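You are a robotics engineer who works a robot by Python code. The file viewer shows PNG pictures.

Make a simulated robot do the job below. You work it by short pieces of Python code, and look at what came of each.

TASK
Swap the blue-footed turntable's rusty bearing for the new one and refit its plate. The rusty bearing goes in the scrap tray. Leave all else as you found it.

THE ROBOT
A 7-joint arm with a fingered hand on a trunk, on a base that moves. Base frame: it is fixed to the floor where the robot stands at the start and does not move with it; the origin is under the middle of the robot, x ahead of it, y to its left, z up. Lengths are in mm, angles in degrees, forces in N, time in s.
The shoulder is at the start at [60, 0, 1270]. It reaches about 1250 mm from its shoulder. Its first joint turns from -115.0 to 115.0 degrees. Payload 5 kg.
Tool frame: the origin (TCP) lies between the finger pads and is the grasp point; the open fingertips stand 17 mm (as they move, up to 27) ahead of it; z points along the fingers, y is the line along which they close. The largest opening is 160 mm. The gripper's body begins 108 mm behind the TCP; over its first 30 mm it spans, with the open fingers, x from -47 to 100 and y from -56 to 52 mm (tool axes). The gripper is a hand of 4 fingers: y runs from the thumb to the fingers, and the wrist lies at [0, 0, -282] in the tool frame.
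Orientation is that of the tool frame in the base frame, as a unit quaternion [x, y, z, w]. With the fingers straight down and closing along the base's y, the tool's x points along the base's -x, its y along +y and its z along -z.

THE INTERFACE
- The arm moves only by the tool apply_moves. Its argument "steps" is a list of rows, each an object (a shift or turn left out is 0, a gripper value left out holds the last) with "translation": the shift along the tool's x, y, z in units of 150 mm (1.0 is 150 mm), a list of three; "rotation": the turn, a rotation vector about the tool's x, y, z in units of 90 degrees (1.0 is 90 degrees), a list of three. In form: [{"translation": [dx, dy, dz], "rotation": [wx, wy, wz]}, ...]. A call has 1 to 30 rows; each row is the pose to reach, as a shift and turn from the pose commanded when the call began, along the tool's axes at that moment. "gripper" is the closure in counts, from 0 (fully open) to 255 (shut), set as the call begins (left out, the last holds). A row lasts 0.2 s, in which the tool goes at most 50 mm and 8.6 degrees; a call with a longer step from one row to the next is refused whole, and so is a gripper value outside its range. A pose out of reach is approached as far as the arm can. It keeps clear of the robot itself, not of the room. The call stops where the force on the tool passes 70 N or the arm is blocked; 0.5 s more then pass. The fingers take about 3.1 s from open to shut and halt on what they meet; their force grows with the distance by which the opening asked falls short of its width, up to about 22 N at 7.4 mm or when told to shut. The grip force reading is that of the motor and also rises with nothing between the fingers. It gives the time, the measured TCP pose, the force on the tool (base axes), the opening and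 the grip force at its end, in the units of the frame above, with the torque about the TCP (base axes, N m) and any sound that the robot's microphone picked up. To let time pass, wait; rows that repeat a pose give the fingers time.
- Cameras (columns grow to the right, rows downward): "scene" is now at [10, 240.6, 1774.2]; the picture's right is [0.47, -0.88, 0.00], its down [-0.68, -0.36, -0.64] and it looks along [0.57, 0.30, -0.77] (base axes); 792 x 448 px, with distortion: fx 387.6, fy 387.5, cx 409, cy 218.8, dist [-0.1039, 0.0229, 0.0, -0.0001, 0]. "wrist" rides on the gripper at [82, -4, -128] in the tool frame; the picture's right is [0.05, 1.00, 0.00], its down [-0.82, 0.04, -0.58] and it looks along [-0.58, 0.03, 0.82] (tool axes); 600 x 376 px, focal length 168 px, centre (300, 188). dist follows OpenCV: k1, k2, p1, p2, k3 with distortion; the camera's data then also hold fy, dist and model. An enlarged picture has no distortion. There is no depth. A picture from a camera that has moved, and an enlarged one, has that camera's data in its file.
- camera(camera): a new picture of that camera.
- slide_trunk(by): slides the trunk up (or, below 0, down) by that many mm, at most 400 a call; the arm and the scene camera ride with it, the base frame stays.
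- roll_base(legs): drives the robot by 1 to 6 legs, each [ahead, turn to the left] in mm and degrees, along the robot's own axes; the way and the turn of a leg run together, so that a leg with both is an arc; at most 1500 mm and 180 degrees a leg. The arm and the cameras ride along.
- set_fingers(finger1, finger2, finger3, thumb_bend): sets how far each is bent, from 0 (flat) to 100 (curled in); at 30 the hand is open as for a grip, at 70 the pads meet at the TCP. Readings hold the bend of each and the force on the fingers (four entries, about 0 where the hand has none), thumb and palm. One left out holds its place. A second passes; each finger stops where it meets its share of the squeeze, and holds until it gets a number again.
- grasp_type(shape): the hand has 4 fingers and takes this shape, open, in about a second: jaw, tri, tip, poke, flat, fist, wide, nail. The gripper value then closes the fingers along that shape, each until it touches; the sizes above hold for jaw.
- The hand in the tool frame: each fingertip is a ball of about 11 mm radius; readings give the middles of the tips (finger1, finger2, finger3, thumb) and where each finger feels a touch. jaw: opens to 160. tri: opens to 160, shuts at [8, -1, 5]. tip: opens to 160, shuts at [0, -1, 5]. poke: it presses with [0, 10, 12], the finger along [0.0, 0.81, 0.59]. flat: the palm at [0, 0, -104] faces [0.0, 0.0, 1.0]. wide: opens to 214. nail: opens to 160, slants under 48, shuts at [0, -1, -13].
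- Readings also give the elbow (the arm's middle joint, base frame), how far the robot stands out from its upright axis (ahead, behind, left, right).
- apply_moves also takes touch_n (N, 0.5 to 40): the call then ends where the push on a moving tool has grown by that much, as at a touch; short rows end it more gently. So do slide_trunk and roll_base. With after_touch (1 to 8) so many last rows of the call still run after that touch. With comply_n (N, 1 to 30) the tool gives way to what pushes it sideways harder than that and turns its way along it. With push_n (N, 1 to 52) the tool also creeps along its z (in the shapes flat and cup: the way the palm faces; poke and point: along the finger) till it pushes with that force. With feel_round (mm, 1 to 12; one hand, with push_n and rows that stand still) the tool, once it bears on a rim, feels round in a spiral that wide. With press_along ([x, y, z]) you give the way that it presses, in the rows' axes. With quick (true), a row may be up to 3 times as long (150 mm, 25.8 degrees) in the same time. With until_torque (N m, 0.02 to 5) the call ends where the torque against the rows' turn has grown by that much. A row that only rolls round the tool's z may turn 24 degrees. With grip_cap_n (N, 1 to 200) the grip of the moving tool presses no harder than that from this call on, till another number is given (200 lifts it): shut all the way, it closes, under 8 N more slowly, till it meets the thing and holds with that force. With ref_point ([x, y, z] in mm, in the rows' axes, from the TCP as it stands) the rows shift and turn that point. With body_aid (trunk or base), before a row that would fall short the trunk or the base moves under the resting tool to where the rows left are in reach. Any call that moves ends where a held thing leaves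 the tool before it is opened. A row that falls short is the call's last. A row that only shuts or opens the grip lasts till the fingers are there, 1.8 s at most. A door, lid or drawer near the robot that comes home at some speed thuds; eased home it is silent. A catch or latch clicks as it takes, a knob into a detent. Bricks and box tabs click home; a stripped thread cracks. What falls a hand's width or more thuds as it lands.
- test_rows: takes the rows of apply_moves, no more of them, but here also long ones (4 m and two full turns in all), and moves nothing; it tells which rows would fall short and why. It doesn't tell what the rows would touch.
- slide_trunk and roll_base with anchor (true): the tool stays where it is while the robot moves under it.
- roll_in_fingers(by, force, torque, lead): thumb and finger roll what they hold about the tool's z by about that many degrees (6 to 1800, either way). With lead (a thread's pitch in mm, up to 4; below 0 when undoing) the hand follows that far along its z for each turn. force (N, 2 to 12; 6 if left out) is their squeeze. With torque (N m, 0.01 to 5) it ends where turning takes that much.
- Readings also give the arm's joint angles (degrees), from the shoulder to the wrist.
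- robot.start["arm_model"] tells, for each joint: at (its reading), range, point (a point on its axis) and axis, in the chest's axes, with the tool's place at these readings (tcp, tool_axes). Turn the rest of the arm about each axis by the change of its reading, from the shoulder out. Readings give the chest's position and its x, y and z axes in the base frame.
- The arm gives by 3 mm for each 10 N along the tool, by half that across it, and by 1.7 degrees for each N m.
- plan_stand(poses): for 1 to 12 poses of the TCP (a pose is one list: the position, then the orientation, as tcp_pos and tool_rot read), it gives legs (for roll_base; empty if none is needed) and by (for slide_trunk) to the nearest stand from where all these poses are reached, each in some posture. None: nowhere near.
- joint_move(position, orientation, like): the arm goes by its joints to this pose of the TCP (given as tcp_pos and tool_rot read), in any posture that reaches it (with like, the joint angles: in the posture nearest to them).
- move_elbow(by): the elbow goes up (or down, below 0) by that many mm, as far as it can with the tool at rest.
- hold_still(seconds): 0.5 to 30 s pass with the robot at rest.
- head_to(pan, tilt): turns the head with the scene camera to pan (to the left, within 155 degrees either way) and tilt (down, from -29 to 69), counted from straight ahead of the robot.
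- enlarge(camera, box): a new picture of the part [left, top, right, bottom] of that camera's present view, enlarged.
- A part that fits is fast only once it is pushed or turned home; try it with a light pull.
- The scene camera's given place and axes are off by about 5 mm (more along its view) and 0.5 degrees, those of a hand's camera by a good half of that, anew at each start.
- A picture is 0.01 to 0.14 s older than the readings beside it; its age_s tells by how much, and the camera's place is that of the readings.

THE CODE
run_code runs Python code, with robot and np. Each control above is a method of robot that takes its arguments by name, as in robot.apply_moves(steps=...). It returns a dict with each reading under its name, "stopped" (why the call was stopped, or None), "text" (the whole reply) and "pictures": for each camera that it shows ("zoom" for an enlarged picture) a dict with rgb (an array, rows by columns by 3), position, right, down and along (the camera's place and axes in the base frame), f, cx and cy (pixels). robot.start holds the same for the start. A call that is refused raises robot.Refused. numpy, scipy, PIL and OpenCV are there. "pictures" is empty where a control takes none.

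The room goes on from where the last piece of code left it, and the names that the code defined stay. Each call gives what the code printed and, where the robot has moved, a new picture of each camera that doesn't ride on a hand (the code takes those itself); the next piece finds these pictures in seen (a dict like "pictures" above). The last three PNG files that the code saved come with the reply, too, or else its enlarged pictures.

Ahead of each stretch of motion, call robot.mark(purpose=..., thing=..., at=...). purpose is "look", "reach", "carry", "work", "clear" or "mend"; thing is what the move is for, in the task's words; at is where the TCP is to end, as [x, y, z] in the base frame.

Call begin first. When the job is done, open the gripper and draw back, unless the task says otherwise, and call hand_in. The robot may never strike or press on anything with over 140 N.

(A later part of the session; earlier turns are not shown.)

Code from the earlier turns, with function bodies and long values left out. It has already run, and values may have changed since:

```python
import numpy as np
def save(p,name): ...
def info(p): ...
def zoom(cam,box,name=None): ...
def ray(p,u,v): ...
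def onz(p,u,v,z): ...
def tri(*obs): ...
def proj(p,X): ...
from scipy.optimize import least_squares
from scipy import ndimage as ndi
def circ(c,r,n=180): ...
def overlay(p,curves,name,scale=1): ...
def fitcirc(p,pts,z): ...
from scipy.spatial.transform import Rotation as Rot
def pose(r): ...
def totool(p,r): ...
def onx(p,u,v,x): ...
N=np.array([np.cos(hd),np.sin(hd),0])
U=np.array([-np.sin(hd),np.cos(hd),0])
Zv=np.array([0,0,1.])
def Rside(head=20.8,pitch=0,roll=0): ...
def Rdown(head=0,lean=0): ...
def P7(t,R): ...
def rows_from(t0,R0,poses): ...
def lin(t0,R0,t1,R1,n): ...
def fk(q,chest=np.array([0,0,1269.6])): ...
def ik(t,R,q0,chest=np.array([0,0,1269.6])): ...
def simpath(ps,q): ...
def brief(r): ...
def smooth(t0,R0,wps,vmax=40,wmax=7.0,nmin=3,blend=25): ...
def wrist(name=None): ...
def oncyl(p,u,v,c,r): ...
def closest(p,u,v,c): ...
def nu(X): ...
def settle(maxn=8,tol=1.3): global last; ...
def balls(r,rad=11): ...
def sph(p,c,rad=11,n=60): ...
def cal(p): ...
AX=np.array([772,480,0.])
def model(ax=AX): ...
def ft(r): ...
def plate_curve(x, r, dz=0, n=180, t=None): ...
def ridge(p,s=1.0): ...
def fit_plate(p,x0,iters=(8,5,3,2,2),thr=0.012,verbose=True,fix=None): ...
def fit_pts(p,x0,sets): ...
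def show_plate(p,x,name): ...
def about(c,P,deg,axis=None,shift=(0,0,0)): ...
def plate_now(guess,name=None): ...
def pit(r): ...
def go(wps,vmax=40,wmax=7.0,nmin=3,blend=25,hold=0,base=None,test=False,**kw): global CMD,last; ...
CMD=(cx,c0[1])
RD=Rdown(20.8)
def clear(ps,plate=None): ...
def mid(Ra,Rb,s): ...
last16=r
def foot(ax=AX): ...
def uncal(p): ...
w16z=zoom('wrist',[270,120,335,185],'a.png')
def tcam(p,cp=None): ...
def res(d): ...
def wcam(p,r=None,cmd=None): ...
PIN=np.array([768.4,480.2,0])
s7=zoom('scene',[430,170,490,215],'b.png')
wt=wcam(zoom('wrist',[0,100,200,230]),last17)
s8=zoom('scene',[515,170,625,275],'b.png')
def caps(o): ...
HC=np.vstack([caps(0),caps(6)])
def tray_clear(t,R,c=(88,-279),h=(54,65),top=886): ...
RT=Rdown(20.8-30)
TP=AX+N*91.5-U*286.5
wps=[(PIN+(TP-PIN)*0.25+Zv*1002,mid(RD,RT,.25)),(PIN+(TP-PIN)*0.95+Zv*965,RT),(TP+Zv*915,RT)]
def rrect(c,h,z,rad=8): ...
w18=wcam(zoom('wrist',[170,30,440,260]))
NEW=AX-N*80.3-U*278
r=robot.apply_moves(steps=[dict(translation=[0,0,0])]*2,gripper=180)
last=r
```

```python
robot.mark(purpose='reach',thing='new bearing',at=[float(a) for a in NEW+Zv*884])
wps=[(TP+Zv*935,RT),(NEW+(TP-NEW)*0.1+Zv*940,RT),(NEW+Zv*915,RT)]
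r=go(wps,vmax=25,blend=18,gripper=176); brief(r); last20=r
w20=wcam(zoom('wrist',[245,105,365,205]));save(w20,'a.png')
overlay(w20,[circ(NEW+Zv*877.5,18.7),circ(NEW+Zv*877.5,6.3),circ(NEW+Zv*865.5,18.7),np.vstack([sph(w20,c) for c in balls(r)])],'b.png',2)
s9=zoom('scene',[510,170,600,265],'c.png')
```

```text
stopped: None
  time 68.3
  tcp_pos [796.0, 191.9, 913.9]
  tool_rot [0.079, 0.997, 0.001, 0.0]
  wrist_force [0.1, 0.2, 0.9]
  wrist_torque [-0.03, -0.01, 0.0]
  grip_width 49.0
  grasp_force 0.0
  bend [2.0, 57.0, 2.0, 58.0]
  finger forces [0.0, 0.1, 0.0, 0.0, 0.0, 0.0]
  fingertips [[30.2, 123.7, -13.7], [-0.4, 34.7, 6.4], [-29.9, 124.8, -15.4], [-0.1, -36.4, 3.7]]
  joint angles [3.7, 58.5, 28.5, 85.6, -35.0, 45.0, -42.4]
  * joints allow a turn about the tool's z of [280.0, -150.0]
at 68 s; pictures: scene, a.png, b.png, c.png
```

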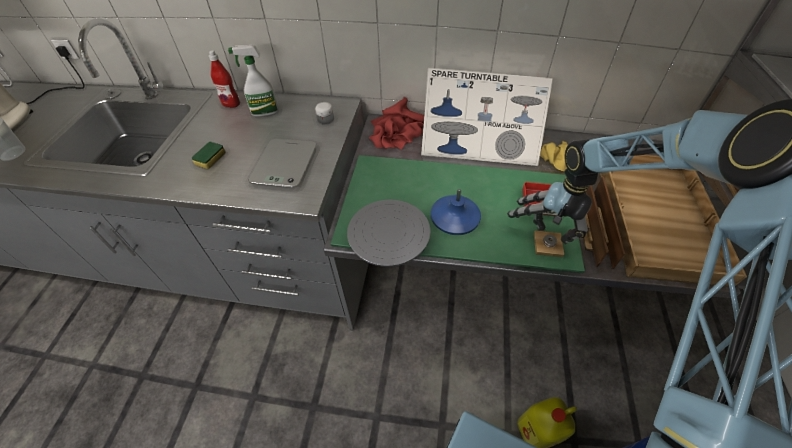

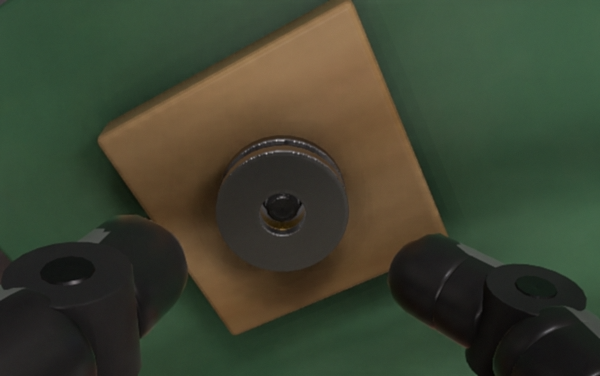

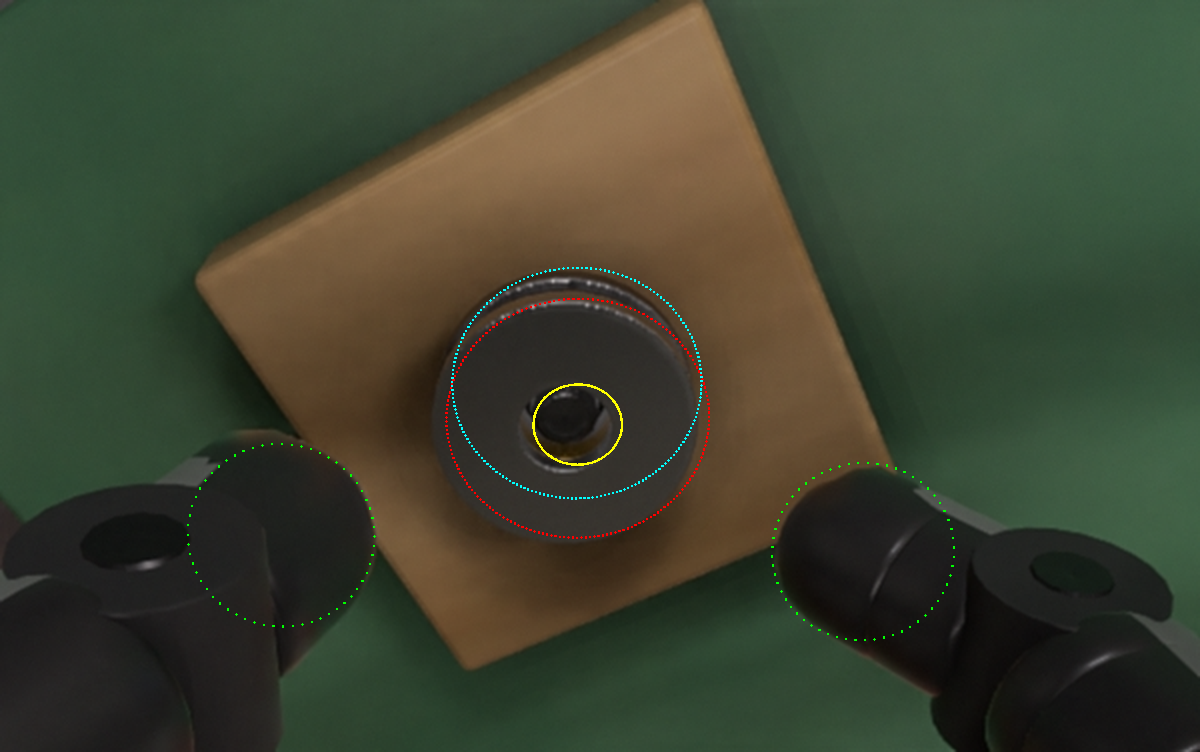

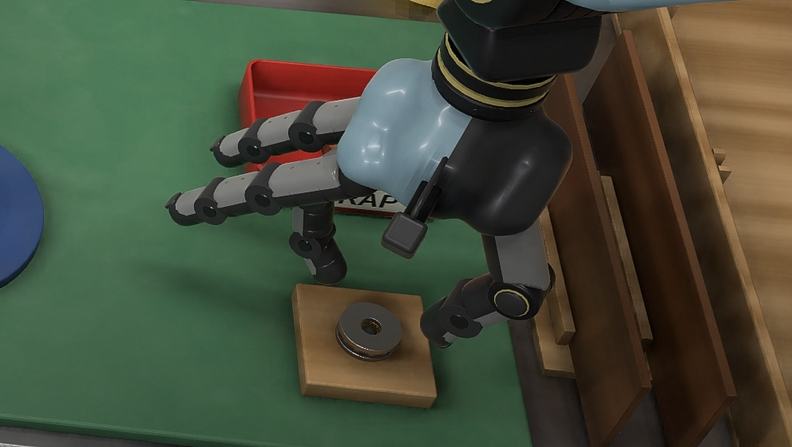

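```python
pts=[(217,210),(349,212),(282,152),(283,272),(238,166),(328,168),(237,255),(329,256)]
for z in (876,878,880): print(z,fitcirc(w20,pts,z)[:2])
X,e=tri((w20,282.5,214),(s9,371,326.5));print(X,e,nu(X))
for a,b in [((99,141),(436,397)),((235,335),(422,296))]: print(tri((w20,*a),(s9,*b)))
print(fitcirc(wcam(w16z,last16),[(214,170),(394,165),(304,79),(240,105),(370,107),(250,233),(360,231)],936.5)[:2])
```

```text
876 (array([797.1, 189.8]), np.float64(19.1))
878 (array([796.1, 189.8]), np.float64(18.9))
880 (array([795.1, 189.9]), np.float64(18.7))
[797.4 190.3 874.4] [0.7, 0.7] (-79.1, -279.8, 874.4)
(array([773.9, 139.6, 862.1]), [1.2, 1.2])
(array([849.5, 167.3, 861. ]), [0.3, 0.3])
(array([768.2, 480.1]), np.float64(18.6))
at 68 s; pictures: none, as the robot has not moved
```

```python
NEW=np.array([797.2,190.0,0])+np.array([0.2,-0.3,0])
r=go([(NEW+Zv*900,RT),(NEW+Zv*880,RT)],vmax=4,blend=4,touch_n=3,gripper=172); brief(r); print(ft(r), CMD[0])
w21=wcam(zoom('wrist',[245,130,365,230]));save(w21,'a.png')
s10=zoom('scene',[525,220,585,265],'b.png')
```

```text
stopped: stopped in row 10: the force on the tool changed by as much as was asked; the commanded pose now lies on the row's line, as far along as the tool got
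  time 70.9
  tcp_pos [797.0, 190.0, 887.2]
  tool_rot [0.079, 0.997, 0.001, 0.0]
  wrist_force [-0.8, 0.6, 2.4]
  wrist_torque [0.0, -0.03, 0.02]
  grip_width 51.2
  grasp_force 0.1
  bend [2.0, 57.0, 2.0, 57.0]
  finger forces [0.1, 0.9, 0.0, 0.0, 0.1, 0.1]
  fingertips [[30.2, 123.7, -13.7], [0.0, 36.5, 6.0], [-29.9, 124.8, -15.4], [0.4, -38.1, 4.4]]
  joint angles [3.1, 60.8, 27.4, 84.8, -35.7, 43.3, -42.2]
  * touch [None, [0.2, 35.6, 19.2], None, None]
  * joints allow a turn about the tool's z of [280.0, -150.0]
  * stopped in row 10 the force on the tool changed by as much as was asked; the commanded pose now lies on the row's line, as far along as the tool got
('F n,u,z', array([-0.53,  0.84,  2.4 ]), 'M n,-u,z', array([-0.01,  0.03,  0.02])) [797.4 189.7 887.2]
at 71 s; pictures: scene, a.png, b.png
```

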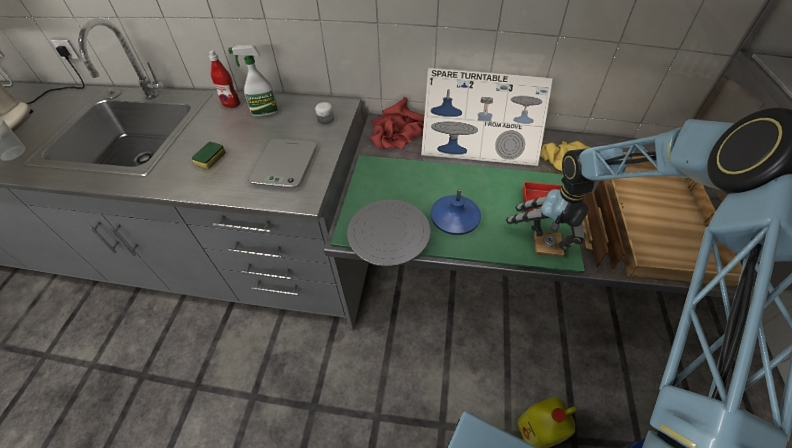

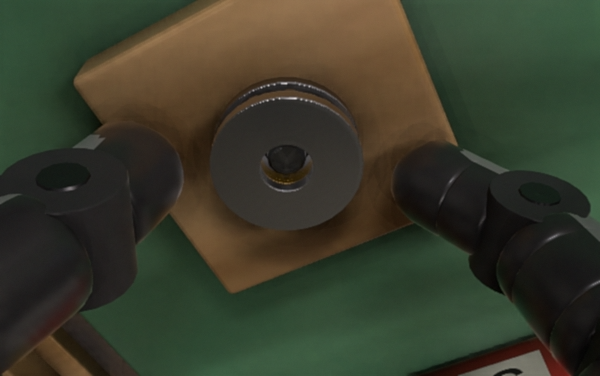

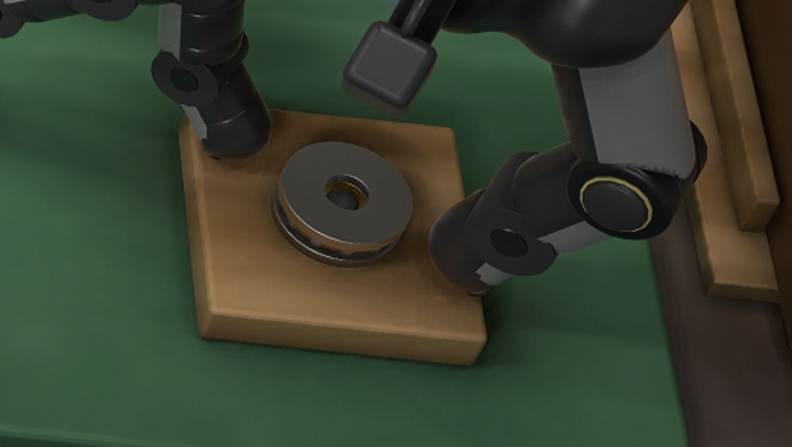

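```python
wt_=tcam(w21)
rA=dict(tcp_pos=[768.7,481.0,939.3],tool_rot=[-0.182,0.983,0,0]); sA=totool(s7,rA); sB=totool(s10,last)
print('rusty: thumb DIP',tri((wt_,63.5,176),(sA,543,264)),'finger DIP',tri((wt_,540,194),(sA,199,236)),'top',tri((wt_,285.5,177),(sA,379,271)))
print('new:   thumb DIP',tri((wt_,63,177),(sB,509,242)),'finger DIP',tri((wt_,539,194),(sB,184,79)),'top',tri((wt_,286.5,168),(sB,347,192)))
print('block corners',tri((wt_,75,84),(sB,486,340)),tri((wt_,234,294),(sB,453,127)))
def onzt(p,u,v,z): return onz(p,u,v,z).round(1)
for z in (2,4,6,8,10): print(z,onzt(wt_,286.5,168,z),np.linalg.norm(onz(wt_,211,166,z)-onz(wt_,363,168,z)).round(1))
for z in (14,17,19,22): print(z,np.linalg.norm(onz(wt_,75,84,z)-onz(wt_,234,294,z)).round(1))
```

```text
rusty: thumb DIP (array([ 14. , -46.2, -20.8]), [0.5, 0.5]) finger DIP (array([ 10.3,  53.1, -14.8]), [1.1, 1.1]) top (array([ 5.3, -0.9, -2.8]), [0.5, 0.5])
new:   thumb DIP (array([ 14.3, -45.8, -19. ]), [1.2, 1.2]) finger DIP (array([ 7.1, 55.7, -7.7]), [0.0, 0.0]) top (array([-1.3,  0.3, 13.1]), [1.0, 1.0])
block corners (array([ 16.2, -53.5,  21.4]), [1.4, 1.4]) (array([-47.9, -13.9,  16.8]), [0.8, 0.8])
2 [ 5.1 -1.1  2. ] 36.0
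4 [ 3.9 -1.1  4. ] 36.5
6 [ 2.7 -1.   6. ] 37.1
8 [ 1.5 -0.9  8. ] 37.7
10 [ 0.3 -0.8 10. ] 38.2
14 75.4
17 77.0
19 78.1
22 79.7
at 71 s; pictures: none, as the robot has not moved
```

```python
RX=Rot.from_rotvec([np.radians(-1.5),0,0]).as_matrix()
RN=RT@RX
tg=CMD[0]+RT@np.array([1.2,-0.5,0.6])
r=go([(tg,RN)],vmax=2,hold=4,gripper=255,grip_cap_n=10); brief(r); print(ft(r))
w22=wcam(zoom('wrist',[245,130,365,230]));save(w22,'a.png')
s11=zoom('scene',[525,220,585,265],'b.png')
```

```text
stopped: None
  time 72.7
  tcp_pos [796.7, 189.9, 885.6]
  tool_rot [0.08, 0.997, 0.012, 0.0]
  wrist_force [0.1, 1.0, 2.8]
  wrist_torque [-0.09, 0.01, -0.03]
  grip_width 33.6
  grasp_force 9.9
  bend [13.0, 63.0, 12.0, 61.0]
  finger forces [0.0, 8.8, 0.0, 0.0, 10.0, 0.1]
  fingertips [[30.0, 111.5, -4.8], [0.2, 27.1, 5.9], [-29.6, 113.3, -5.6], [0.4, -29.0, 3.4]]
  joint angles [4.1, 60.7, 28.1, 85.4, -35.3, 42.4, -42.8]
  * mean force [0.11, -0.53, 3.9]
  * touch [None, [0.1, 18.2, 6.5], None, [1.4, -22.7, 9.2]]
  * joints allow a turn about the tool's z of [280.0, -150.0]
('F n,u,z', array([-0.09, -0.53,  3.9 ]), 'M n,-u,z', array([-0.08, -0.04, -0.03]))
at 73 s; pictures: scene, a.png, b.png
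```

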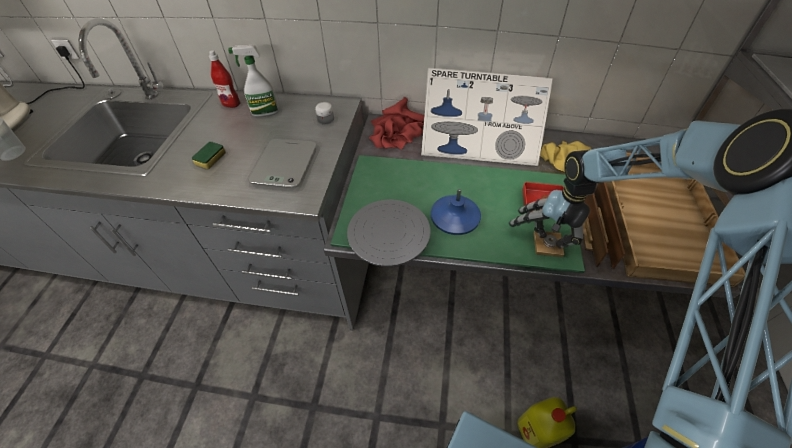

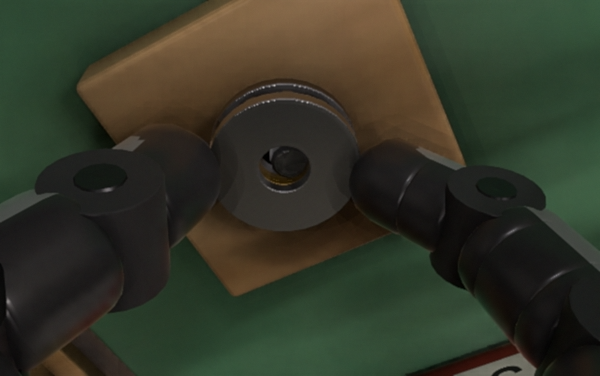

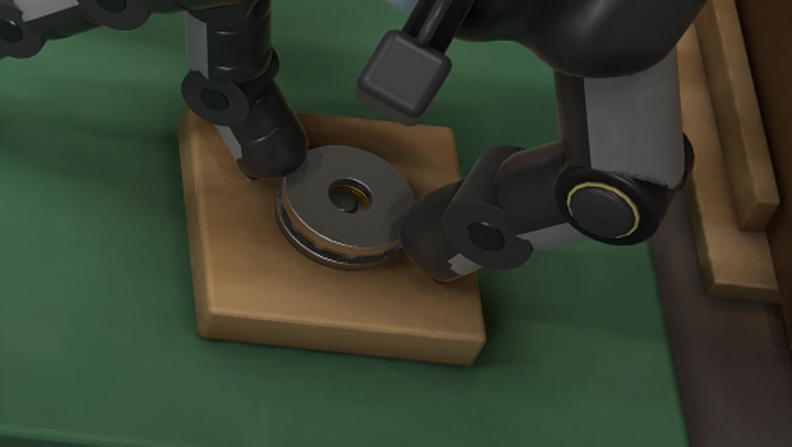

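```python
robot.mark(purpose='carry',thing='new bearing',at=[float(a) for a in PIN+Zv*942])
c0=CMD
r=go([(c0[0]+Zv*30,RN)],vmax=7); brief(r); print(ft(r)); last23=r
w23=wcam(zoom('wrist',[245,130,365,230]));save(w23,'a.png')
s12=zoom('scene',[525,212,585,262],'b.png')
```

```text
stopped: None
  time 74.6
  tcp_pos [796.0, 189.9, 914.1]
  tool_rot [0.08, 0.997, 0.013, 0.0]
  wrist_force [-0.5, -0.2, -0.2]
  wrist_torque [0.01, 0.01, 0.0]
  grip_width 23.9
  grasp_force 9.9
  bend [27.0, 68.0, 27.0, 63.0]
  finger forces [0.0, 6.7, 0.0, 0.0, 7.3, 0.1]
  fingertips [[30.0, 95.3, 5.3], [0.6, 16.7, 4.0], [-29.9, 95.2, 4.3], [0.4, -23.8, 2.7]]
  joint angles [4.8, 58.4, 29.0, 86.2, -34.2, 43.9, -43.5]
  * touch [None, [-0.1, 8.7, 6.5], None, [4.6, -25.3, 18.2]]
  * joints allow a turn about the tool's z of [280.0, -150.0]
('F n,u,z', array([-0.54, -0.01, -0.2 ]), 'M n,-u,z', array([ 0.01, -0.01,  0.  ]))
at 75 s; pictures: scene, a.png, b.png
```

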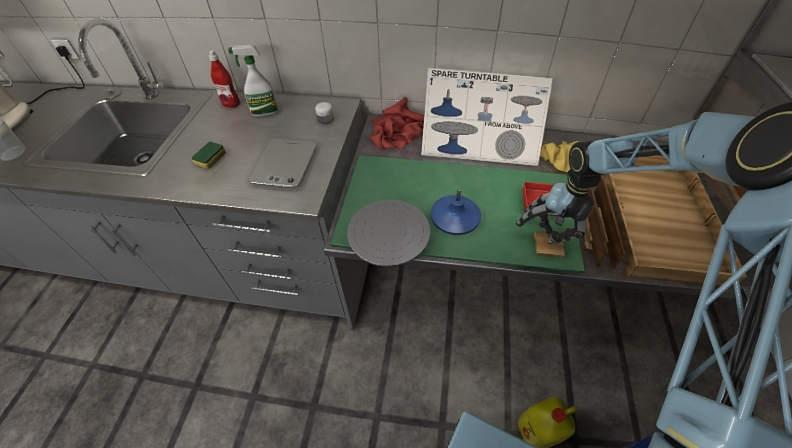

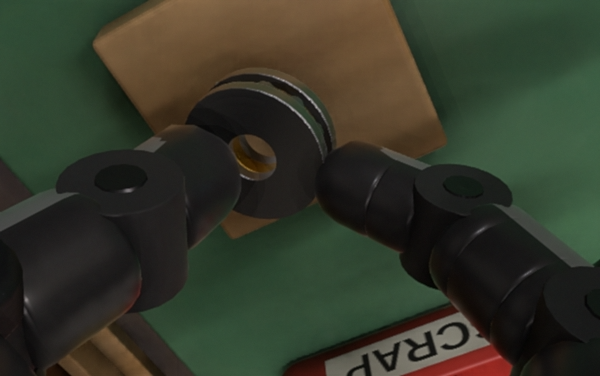

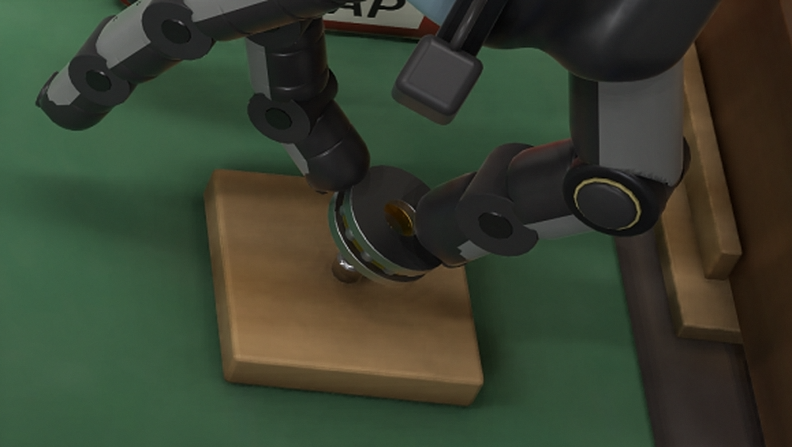

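```python
def disc_curve(x,r,dz=0,n=360):
    R=Rot.from_rotvec(np.radians([x[3],x[4],0])).as_matrix();t=np.linspace(0,2*np.pi,n,endpoint=False)
    return np.array(x[:3])+np.stack([r*np.cos(t),r*np.sin(t),np.full(n,dz)],1)@R.T
def cdist(p,C,pts):
    uv=proj(p,C);out=[]
    for q in pts:
        d=np.linalg.norm(uv-np.array(q),axis=1);i=d.argmin();tg=uv[(i+1)%len(uv)]-uv[i-1];tg/=np.linalg.norm(tg)
        out.append(tg[0]*(q[1]-uv[i,1])-tg[1]*(q[0]-uv[i,0]))
    return out
wT=tcam(w23); sT=totool(s12,last23)
def res(x):
    return np.array(cdist(wT,disc_curve(x,19),[(190,113),(205,96),(240,87),(280,100),(310,130),(322,160),(300,211),(275,219),(245,214)])
      +cdist(wT,disc_curve(x,6.4),[(248,134),(268,144),(277,164),(260,181),(229,148)])
      +cdist(wT,disc_curve(x,19,12),[(255,67),(300,85),(328,115)]))
s=least_squares(res,[3,-8,15,-30,0]);xb=s.x;print(xb.round(1),s.fun.round(1))
overlay(wT,[disc_curve(xb,19,0,90),disc_curve(xb,6.4,0,40),disc_curve(xb,19,12,90)],'a.png',2)
t,R=pose(last23)
bot=t+disc_curve(xb,19,12)@R.T; piv=bot[bot[:,2].argmin()]; cb=bot.mean(0); d=cb-piv;d[2]=0;d/=np.linalg.norm(d)
fin=piv+19*d; print('pivot',nu(piv),'final centre',nu(fin),'TCP',nu(t))
for z in (866,868):
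    print(z,[nu(onz(w20,*uv,z)) for uv in [(99,141),(235,335),(353,3)]],[nu(onz(w23,*uv,z)) for uv in [(93,47),(234,238),(445,149)]],[nu(onz(w21,*uv,z)) for uv in [(75,84),(234,294)]])
    print('   scene',[nu(onz(s12,*uv,z)) for uv in [(215,170),(234,361),(483,384)]],'peg',nu(onz(s12,347,270,z+1)))
```

```text
[  1.   -9.8  13.4 -20.1   2.3] [-0.4 -0.8 -0.6 -0.   0.6  0.1 -0.1 -0.1  0.9 -1.  -0.9 -2.3 -2.2  0.3
 -1.4  2.5  1. ]
pivot (-91.6, -299.5, 882.3) final centre (-83.9, -282.1, 882.3) TCP (-80.6, -279.7, 914.1)
866 [(-119.8, -318.6, 866.0), (-41.7, -318.1, 866.0), (-119.9, -240.0, 866.0)] [(-121.1, -320.4, 866.0), (-43.7, -318.5, 866.0), (-43.0, -242.3, 866.0)] [(-119.8, -319.5, 866.0), (-41.1, -318.6, 866.0)]
   scene [(-45.4, -239.6, 866.0), (-124.8, -239.2, 866.0), (-123.8, -318.3, 866.0)] peg (-83.5, -279.2, 867.0)
868 [(-120.1, -317.7, 868.0), (-43.0, -317.2, 868.0), (-120.3, -240.1, 868.0)] [(-121.5, -319.5, 868.0), (-45.0, -317.7, 868.0), (-44.3, -242.4, 868.0)] [(-120.2, -318.5, 868.0), (-42.6, -317.6, 868.0)]
   scene [(-47.0, -239.0, 868.0), (-126.3, -238.6, 868.0), (-125.3, -317.5, 868.0)] peg (-85.1, -278.5, 869.0)
at 75 s; pictures: a.png
```

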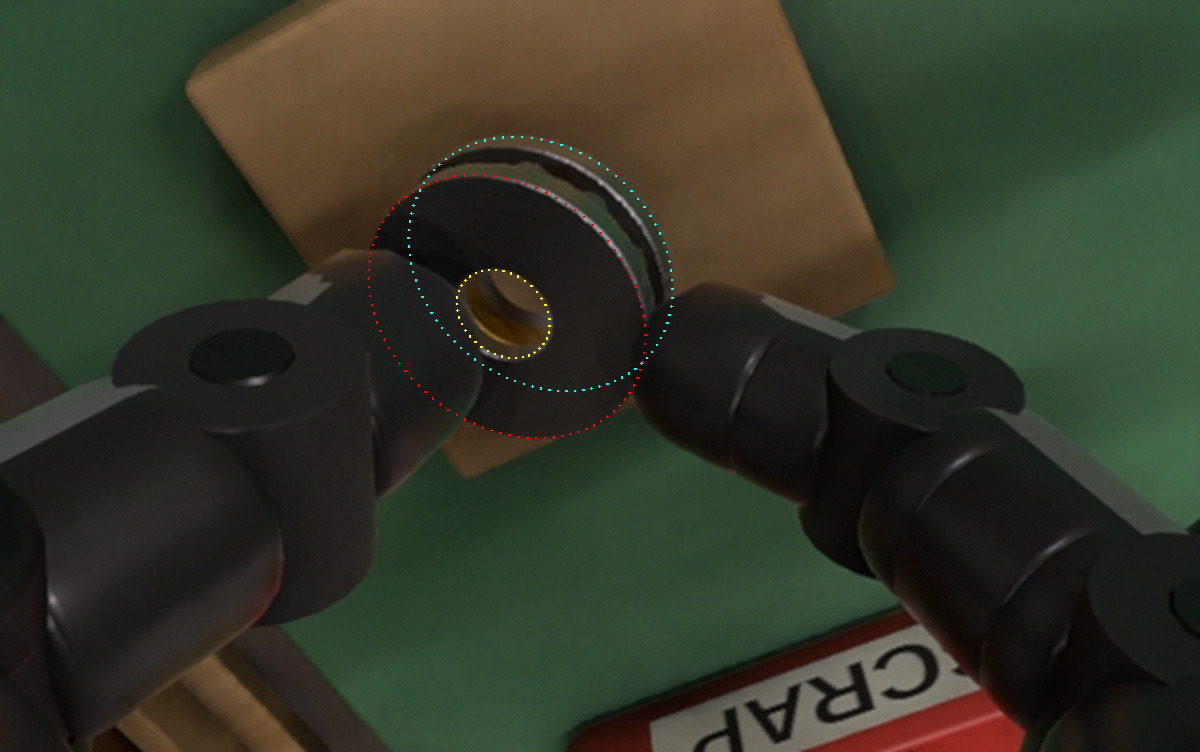

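```python
c0=CMD; sh=-N*20.1-U*16.2
robot.mark(purpose='mend',thing='new bearing',at=[float(a) for a in c0[0]+sh-Zv*16])
r=go([(c0[0]+sh-Zv*5,RN),(c0[0]+sh-Zv*17,RN)],vmax=4,blend=3,touch_n=3); brief(r); print(ft(r)); last24=r
w24=wcam(zoom('wrist',[235,115,365,225]));save(w24,'a.png')
s13=zoom('scene',[525,218,585,268],'b.png')
```

```text
stopped: None
  time 77.3
  tcp_pos [783.2, 166.7, 898.3]
  tool_rot [0.081, 0.997, 0.013, 0.0]
  wrist_force [0.6, 0.6, -0.7]
  wrist_torque [-0.02, -0.01, 0.04]
  grip_width 23.8
  grasp_force 9.8
  bend [27.0, 68.0, 27.0, 63.0]
  finger forces [0.0, 6.7, 0.1, 0.0, 7.3, 0.1]
  fingertips [[30.0, 95.3, 5.3], [0.6, 16.7, 4.0], [-29.9, 95.2, 4.3], [0.4, -23.8, 2.7]]
  joint angles [6.2, 58.3, 28.0, 89.1, -34.9, 41.0, -43.8]
  * touch [None, [0.8, 8.2, 7.0], None, [4.5, -25.7, 17.4]]
  * joints allow a turn about the tool's z of [280.0, -150.0]
('F n,u,z', array([ 0.77,  0.35, -0.7 ]), 'M n,-u,z', array([-0.02,  0.  ,  0.04]))
at 77 s; pictures: scene, a.png, b.png
```

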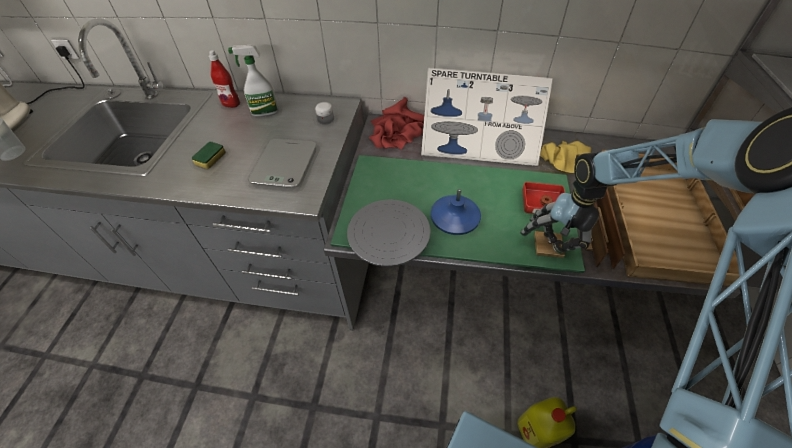

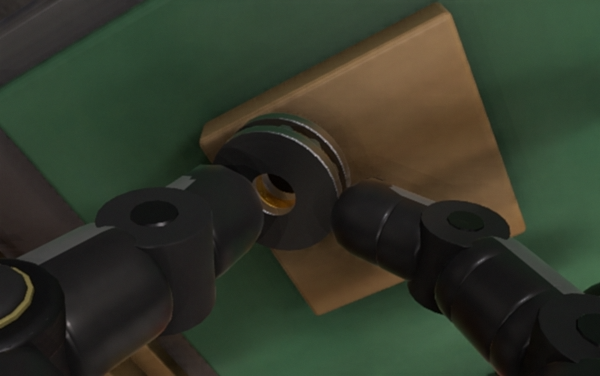

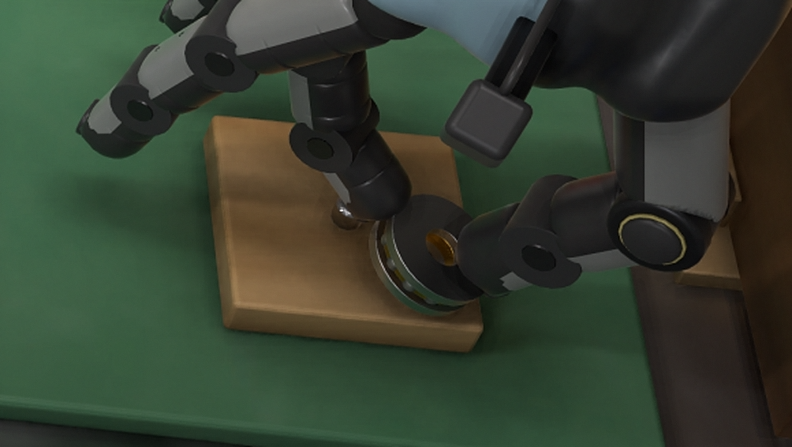

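```python
c0=CMD
r=go([(c0[0]-Zv*1.2,RN)],vmax=2,hold=4,gripper=172); brief(r); last25=r
w25=wcam(zoom('wrist',[235,115,365,225]));save(w25,'a.png')
s14=zoom('scene',[525,218,585,268],'b.png')
```

```text
stopped: None
  time 79.9
  tcp_pos [782.6, 167.8, 896.4]
  tool_rot [0.081, 0.997, 0.013, 0.0]
  wrist_force [-0.8, 1.1, 0.4]
  wrist_torque [-0.03, -0.01, 0.03]
  grip_width 52.0
  grasp_force 0.0
  bend [2.0, 57.0, 2.0, 57.0]
  finger forces [0.0, 0.0, 0.0, 0.1, 0.1, 0.0]
  fingertips [[30.1, 123.8, -16.1], [-0.5, 35.8, 6.1], [-29.6, 123.8, -14.6], [-0.3, -38.1, 4.5]]
  joint angles [6.1, 58.3, 28.0, 89.2, -34.9, 40.9, -43.7]
  * mean force [-0.03, 0.1, -0.29]
  * joints allow a turn about the tool's z of [280.0, -150.0]
at 80 s; pictures: scene, a.png, b.png
```

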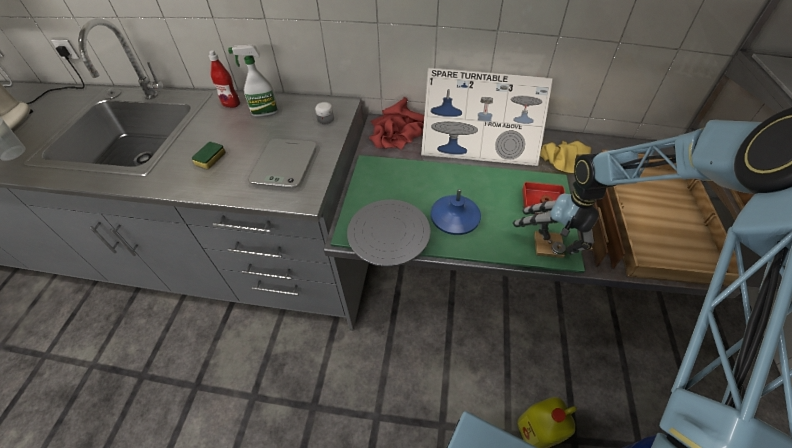

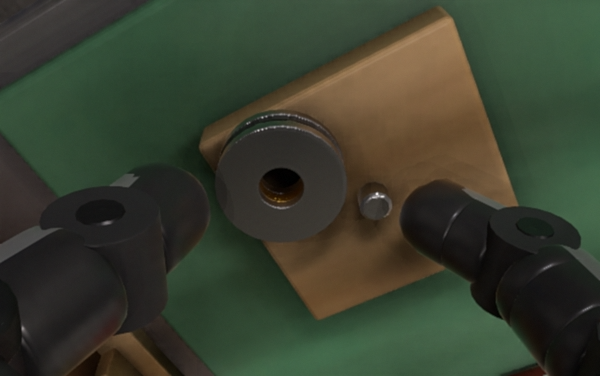

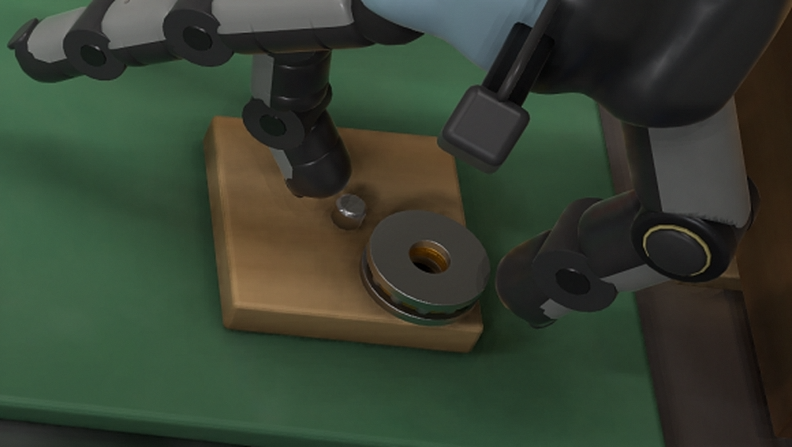

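```python
pts=[(216,182),(346,183),(281,125),(281,241),(236,140),(326,140),(235,224),(327,225)]
for z in (877,879,881):
    c,rr,_=fitcirc(w25,pts,z); print(z,nu(np.r_[c,z]),rr,'hole',nu(onz(w25,281.5,187,z)),'scene',nu(onz(s14,429,257,z)))
for z in (865,867,869):
    print(z,'block',[nu(onz(w25,*uv,z)) for uv in [(199,150),(317,319),(452,17)]],'scene',[nu(onz(s14,*uv,z)) for uv in [(234,305),(483,328),(455,135)]])
print('peg',nu(onz(w25,375,206,875)),nu(onz(s14,350,206,875)), 'TCP',nu(last['tcp_pos']),nu(CMD[0]))
```

```text
877 (-104.7, -302.3, 877.0) 18.9 hole (-104.6, -302.3, 877.0) scene (-104.6, -300.4, 877.0)
879 (-105.6, -301.8, 879.0) 18.7 hole (-105.6, -301.8, 879.0) scene (-106.2, -299.6, 879.0)
881 (-106.6, -301.3, 881.0) 18.4 hole (-106.5, -301.3, 881.0) scene (-107.7, -298.8, 881.0)
865 block [(-121.3, -321.3, 865.0), (-43.9, -320.0, 865.0), (-122.6, -241.7, 865.0)] scene [(-123.1, -239.7, 865.0), (-122.0, -318.9, 865.0), (-42.3, -320.0, 865.0)]
867 block [(-122.0, -320.6, 867.0), (-45.5, -319.3, 867.0), (-123.3, -242.0, 867.0)] scene [(-124.5, -239.1, 867.0), (-123.5, -318.1, 867.0), (-44.0, -319.2, 867.0)]
869 block [(-122.7, -319.8, 869.0), (-47.2, -318.5, 869.0), (-123.9, -242.3, 869.0)] scene [(-126.0, -238.5, 869.0), (-125.0, -317.3, 869.0), (-45.6, -318.4, 869.0)]
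peg (-84.7, -281.1, 875.0) (-85.3, -277.9, 875.0) TCP (-101.0, -295.6, 896.4) (-100.7, -296.4, 898.4)
at 80 s; pictures: none, as the robot has not moved
```

```python
RX=Rot.from_rotvec([np.radians(-7),0,0]).as_matrix()
RN=Rdown(22)@RX
NB=AX-N*104.5-U*302.2
robot.mark(purpose='mend',thing='new bearing',at=[float(a) for a in NB+Zv*884])
r=go([(NB+Zv*898,RN),(NB+Zv*881,RN)],vmax=4,wmax=6,blend=3,touch_n=2.8); brief(r); print(ft(r),CMD[0]); last26=r
w26=wcam(zoom('wrist',[245,130,365,230]));save(w26,'a.png')
s15=zoom('scene',[525,220,585,268],'b.png')
print([nu(c) for c in balls(r)])
```

```text
stopped: stopped in row 12: the force on the tool changed by as much as was asked; the commanded pose now lies on the row's line, as far along as the tool got
  time 83.2
  tcp_pos [781.8, 160.3, 880.7]
  tool_rot [-0.189, 0.98, 0.06, -0.009]
  wrist_force [-0.4, -0.7, 2.7]
  wrist_torque [0.07, 0.08, 0.05]
  grip_width 51.9
  grasp_force 0.0
  bend [2.0, 57.0, 2.0, 57.0]
  finger forces [0.0, 2.4, 0.0, 0.0, 0.0, 0.0]
  fingertips [[30.1, 123.8, -16.1], [-0.5, 35.8, 6.1], [-29.6, 123.8, -14.6], [-0.3, -38.1, 4.5]]
  joint angles [14.4, 63.6, 37.6, 87.8, -39.8, 43.8, -75.3]
  * touch [None, [2.1, 36.3, 19.2], None, None]
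  * joints allow a turn about the tool's z of [310.0, -110.0]
  * stopped in row 12 the force on the tool changed by as much as was asked; the commanded pose now lies on the row's line, as far along as the tool got
('F n,u,z', array([-0.62, -0.51,  2.7 ]), 'M n,-u,z', array([ 0.09, -0.05,  0.05])) [781.62404086 160.38700302 881.        ]
[(-136.8, -182.0, 911.5), (-104.5, -266.1, 879.0), (-77.1, -180.7, 910.3), (-103.4, -339.6, 871.6)]
at 83 s; pictures: scene, a.png, b.png
```

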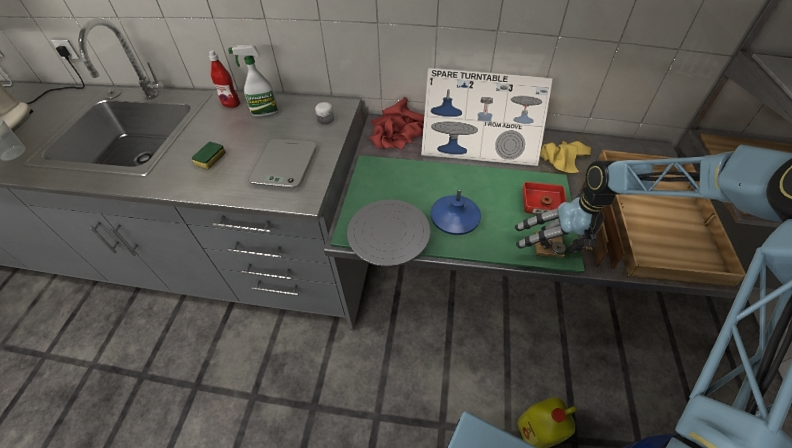

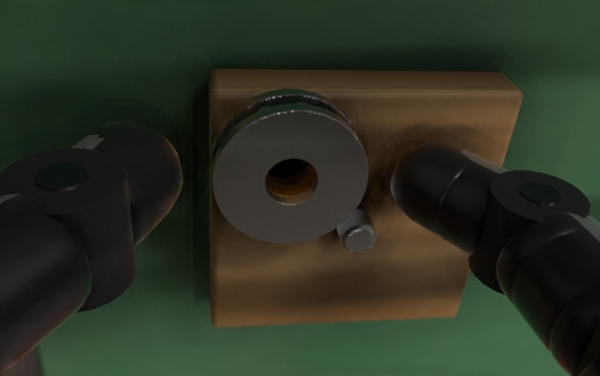

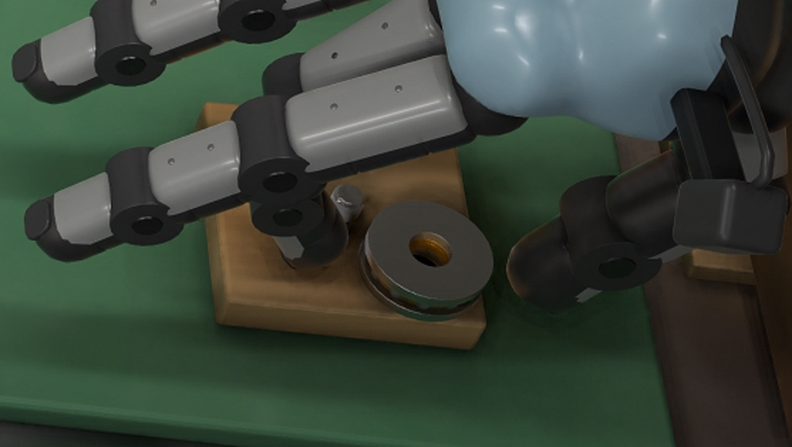

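```python
c0=CMD
r=go([(c0[0]+Zv*1.0+U*0.3,RN)],vmax=2,hold=4,gripper=255,grip_cap_n=10); brief(r); print(ft(r)); last27=r
w27=wcam(zoom('wrist',[245,130,365,230]));save(w27,'a.png')
s16=zoom('scene',[525,220,585,268],'b.png')
```

```text
stopped: None
  time 86.0
  tcp_pos [781.4, 162.0, 882.1]
  tool_rot [-0.189, 0.98, 0.059, -0.01]
  wrist_force [-0.3, -0.3, -0.2]
  wrist_torque [-0.01, -0.03, 0.0]
  grip_width 33.8
  grasp_force 10.4
  bend [27.0, 62.0, 27.0, 62.0]
  finger forces [0.0, 9.0, 0.1, 0.0, 8.6, 0.0]
  fingertips [[30.1, 94.9, 4.5], [0.1, 27.4, 5.6], [-29.5, 94.9, 4.0], [-0.4, -27.7, 4.5]]
  joint angles [14.2, 63.5, 37.5, 87.8, -39.9, 43.8, -75.2]
  * mean force [-0.35, -0.77, 0.57]
  * touch [None, [-1.5, 19.7, 6.2], None, [1.2, -17.6, 5.5]]
  * joints allow a turn about the tool's z of [310.0, -110.0]
('F n,u,z', array([-0.6 , -0.6 ,  0.57]), 'M n,-u,z', array([-0.02,  0.02,  0.  ]))
at 86 s; pictures: scene, a.png, b.png
```

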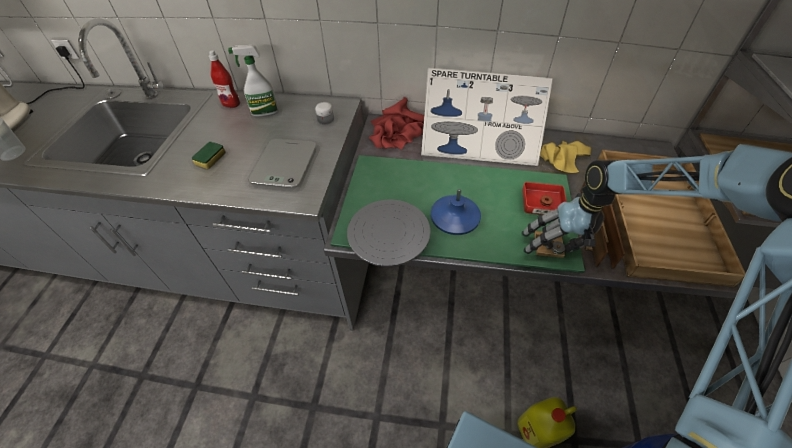

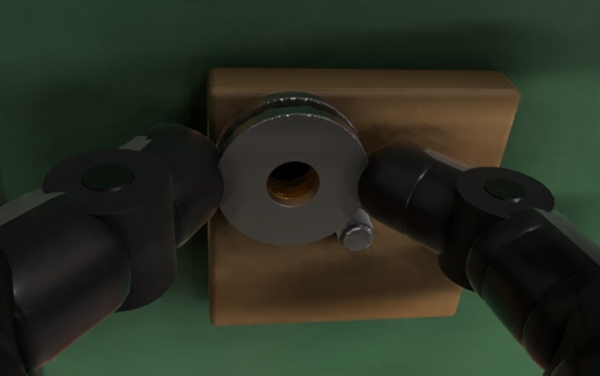

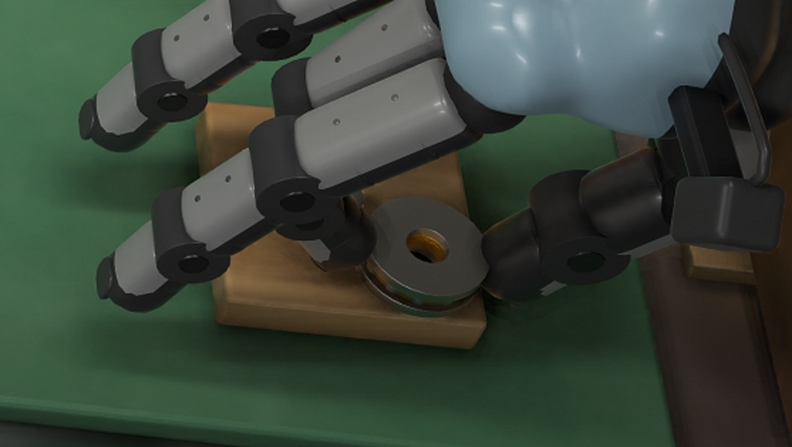

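```python
robot.mark(purpose='carry',thing='new bearing',at=[float(a) for a in PIN+Zv*940])
c0=CMD
r=go([(c0[0]+Zv*22,RN)],vmax=6); brief(r); last28=r
w28=zoom('wrist',[262,148,334,208]);save(w28,'a.png')
def edge_fit(p,x0,specs,w=4,iters=3,prior=None):
    g=ndi.gaussian_filter(np.asarray(p['rgb']).astype(float),(1.2,1.2,0)); x=np.array(x0,float)
    for it in range(iters):
        obs=[]
        for k,(rad,dz,mask) in enumerate(specs):
            uv=proj(p,disc_curve(x,rad,dz,180));tg=np.roll(uv,-1,0)-np.roll(uv,1,0);tg/=np.linalg.norm(tg,axis=1)[:,None];nn=np.c_[-tg[:,1],tg[:,0]]
            ks=np.arange(-w,w+.01,.5)
            for i in range(180):
                if not mask(i*2): continue
                q=uv[i]+np.outer(ks,nn[i])-0.5
                v=np.stack([ndi.map_coordinates(g[...,c],[q[:,1],q[:,0]],order=1) for c in range(3)],1)
                d=np.linalg.norm(np.gradient(v,axis=0),axis=1);j=d.argmax()
                if 0<j<len(ks)-1 and d[j]>0.8: obs.append((k,i,uv[i]+ks[j]*nn[i],nn[i]))
        def res(y):
            U_=[proj(p,disc_curve(y,rad,dz,180)) for rad,dz,_ in specs]
            o=[(U_[k][i]-q)@n for k,i,q,n in obs]
            return np.r_[o,prior(y)] if prior else np.array(o)
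        s=least_squares(res,x,loss='soft_l1',f_scale=0.7);x=s.x
    return x,np.median(np.abs(s.fun)),len(obs)
def bearing_in_hand(p,x0,name=None):
    q=tcam(p)
    specs=[(19,0,lambda a:not(60<a<120 or 240<a<300)),(6.45,0,lambda a:True),(19,12,lambda a:a<50 or a>310)]
    x,m,n=edge_fit(q,x0,specs,w=7,iters=2);x,m,n=edge_fit(q,x,specs,w=3,iters=2)
    print('bearing in tool',x.round(2),'res',round(m,2),n)
    if name: overlay(q,[disc_curve(x,19,0,90),disc_curve(x,6.45,0,40),disc_curve(x,19,12,90)],name,2)
    return x
xb=bearing_in_hand(w28,[0.5,0.5,3.5,7,0],'b.png')
```

```text
stopped: None
  time 87.6
  tcp_pos [781.4, 160.4, 905.3]
  tool_rot [-0.189, 0.98, 0.059, -0.009]
  wrist_force [-0.2, -0.4, -0.3]
  wrist_torque [0.01, 0.02, 0.02]
  grip_width 33.8
  grasp_force 9.6
  bend [27.0, 62.0, 27.0, 62.0]
  finger forces [0.0, 8.3, 0.1, 0.0, 8.4, 0.0]
  fingertips [[30.1, 94.9, 4.5], [0.1, 27.4, 5.6], [-29.4, 94.2, 4.3], [-0.4, -27.7, 4.5]]
  joint angles [14.8, 61.7, 38.3, 88.4, -38.9, 45.1, -75.5]
  * touch [None, [-0.4, 19.2, 5.1], None, [1.1, -17.2, 4.5]]
  * joints allow a turn about the tool's z of [310.0, -110.0]
bearing in tool [-0.32  0.75  3.48  4.95  0.29] res 0.56 328
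at 88 s; pictures: scene, a.png, b.png
```

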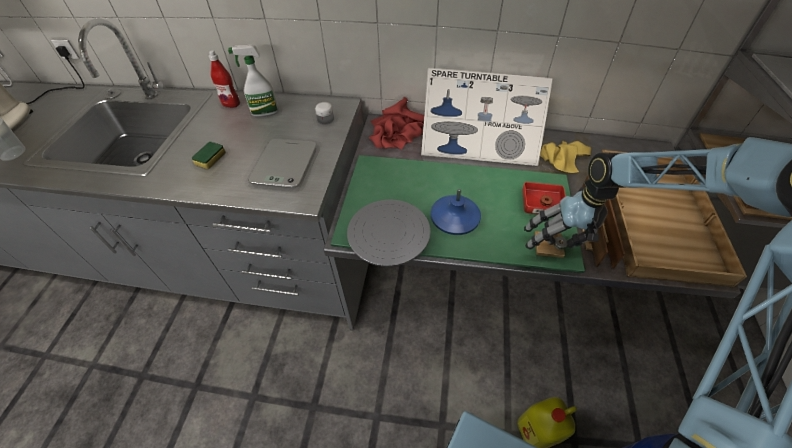

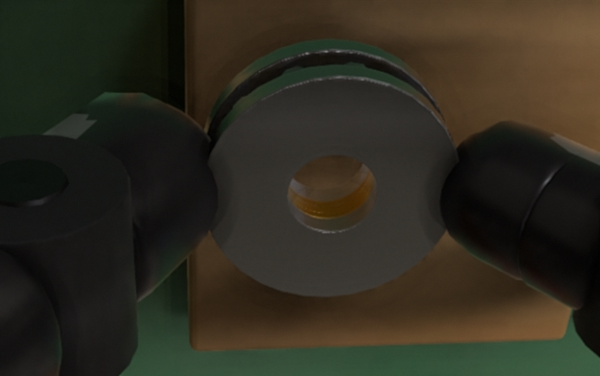

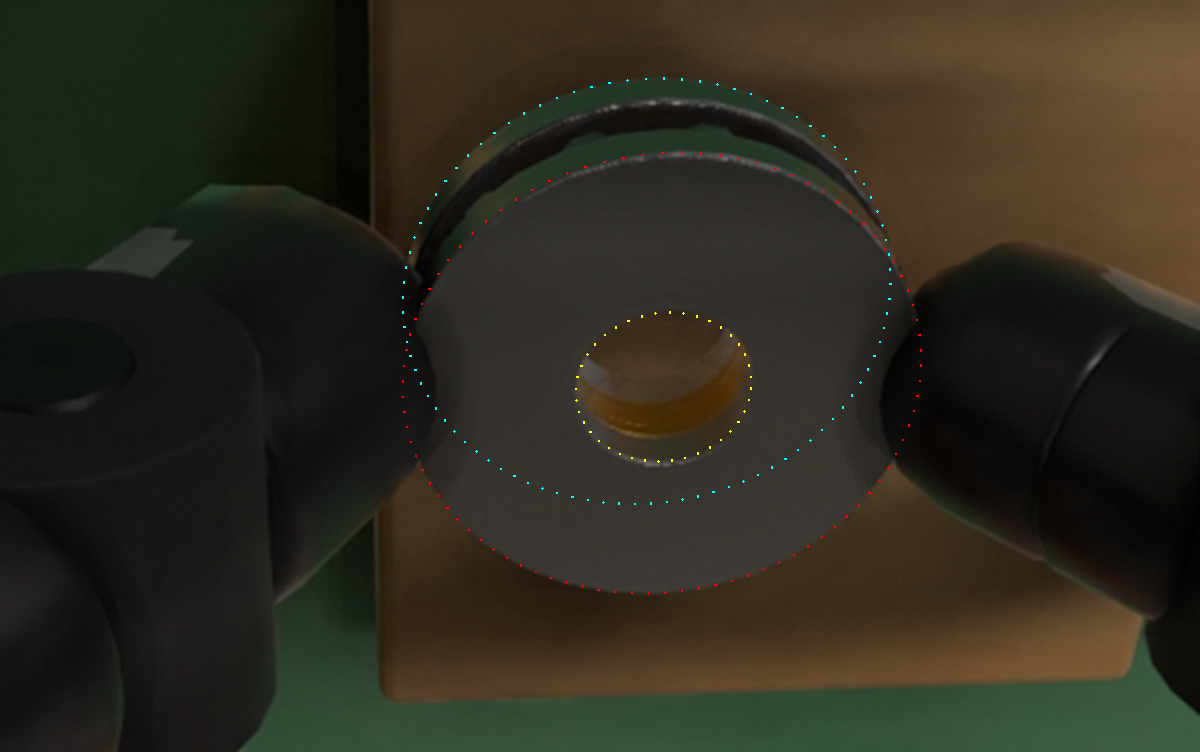

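```python
RP=Rdown(20.8)@Rot.from_rotvec([np.radians(-6),0,0]).as_matrix()
def bot_of(x): return np.array(x[:3])+Rot.from_rotvec(np.radians([x[3],x[4],0])).as_matrix()@np.array([0,0,12.])
offb=RP@bot_of(xb); print(offb)
tgt=PIN+Zv*977-offb
wps=[(NB+(PIN-NB)*0.2+Zv*985,RP),(NB+(PIN-NB)*0.85+Zv*1008,RP),(tgt,RP)]
r=go(wps,vmax=28,blend=25); brief(r); last29=r
w29=zoom('wrist',[262,130,334,208]); xb=bearing_in_hand(w29,xb)
q=wcam(w29); overlay(q,[circ(PIN+Zv*923.7,22),circ(PIN+Zv*923.7,6),circ(PIN+Zv*968.4,3)],'a.png',2)
s17=zoom('scene',[435,165,485,210],'b.png')
```

```text
[ -0.23176474   1.33064154 -15.37881855]
stopped: None
  time 91.0
  tcp_pos [768.1, 480.4, 991.4]
  tool_rot [-0.181, 0.982, 0.053, -0.009]
  wrist_force [0.3, 0.3, -1.0]
  wrist_torque [0.01, -0.02, -0.01]
  grip_width 32.3
  grasp_force 9.7
  bend [27.0, 61.0, 27.0, 62.0]
  finger forces [0.0, 7.8, 0.1, 0.0, 7.9, 0.0]
  fingertips [[30.1, 94.9, 4.5], [-0.4, 28.1, 5.4], [-29.4, 94.2, 4.3], [-0.1, -27.0, 4.2]]
  joint angles [-12.3, 63.9, 39.6, 67.0, -34.2, 59.0, -60.1]
  * touch [None, [-0.5, 20.3, 5.4], None, [1.0, -16.0, 5.1]]
  * joints allow a turn about the tool's z of [270.0, -120.0]
bearing in tool [-0.33  1.34  3.9   6.78  0.05] res 0.47 340
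at 91 s; pictures: scene, a.png, b.png
```

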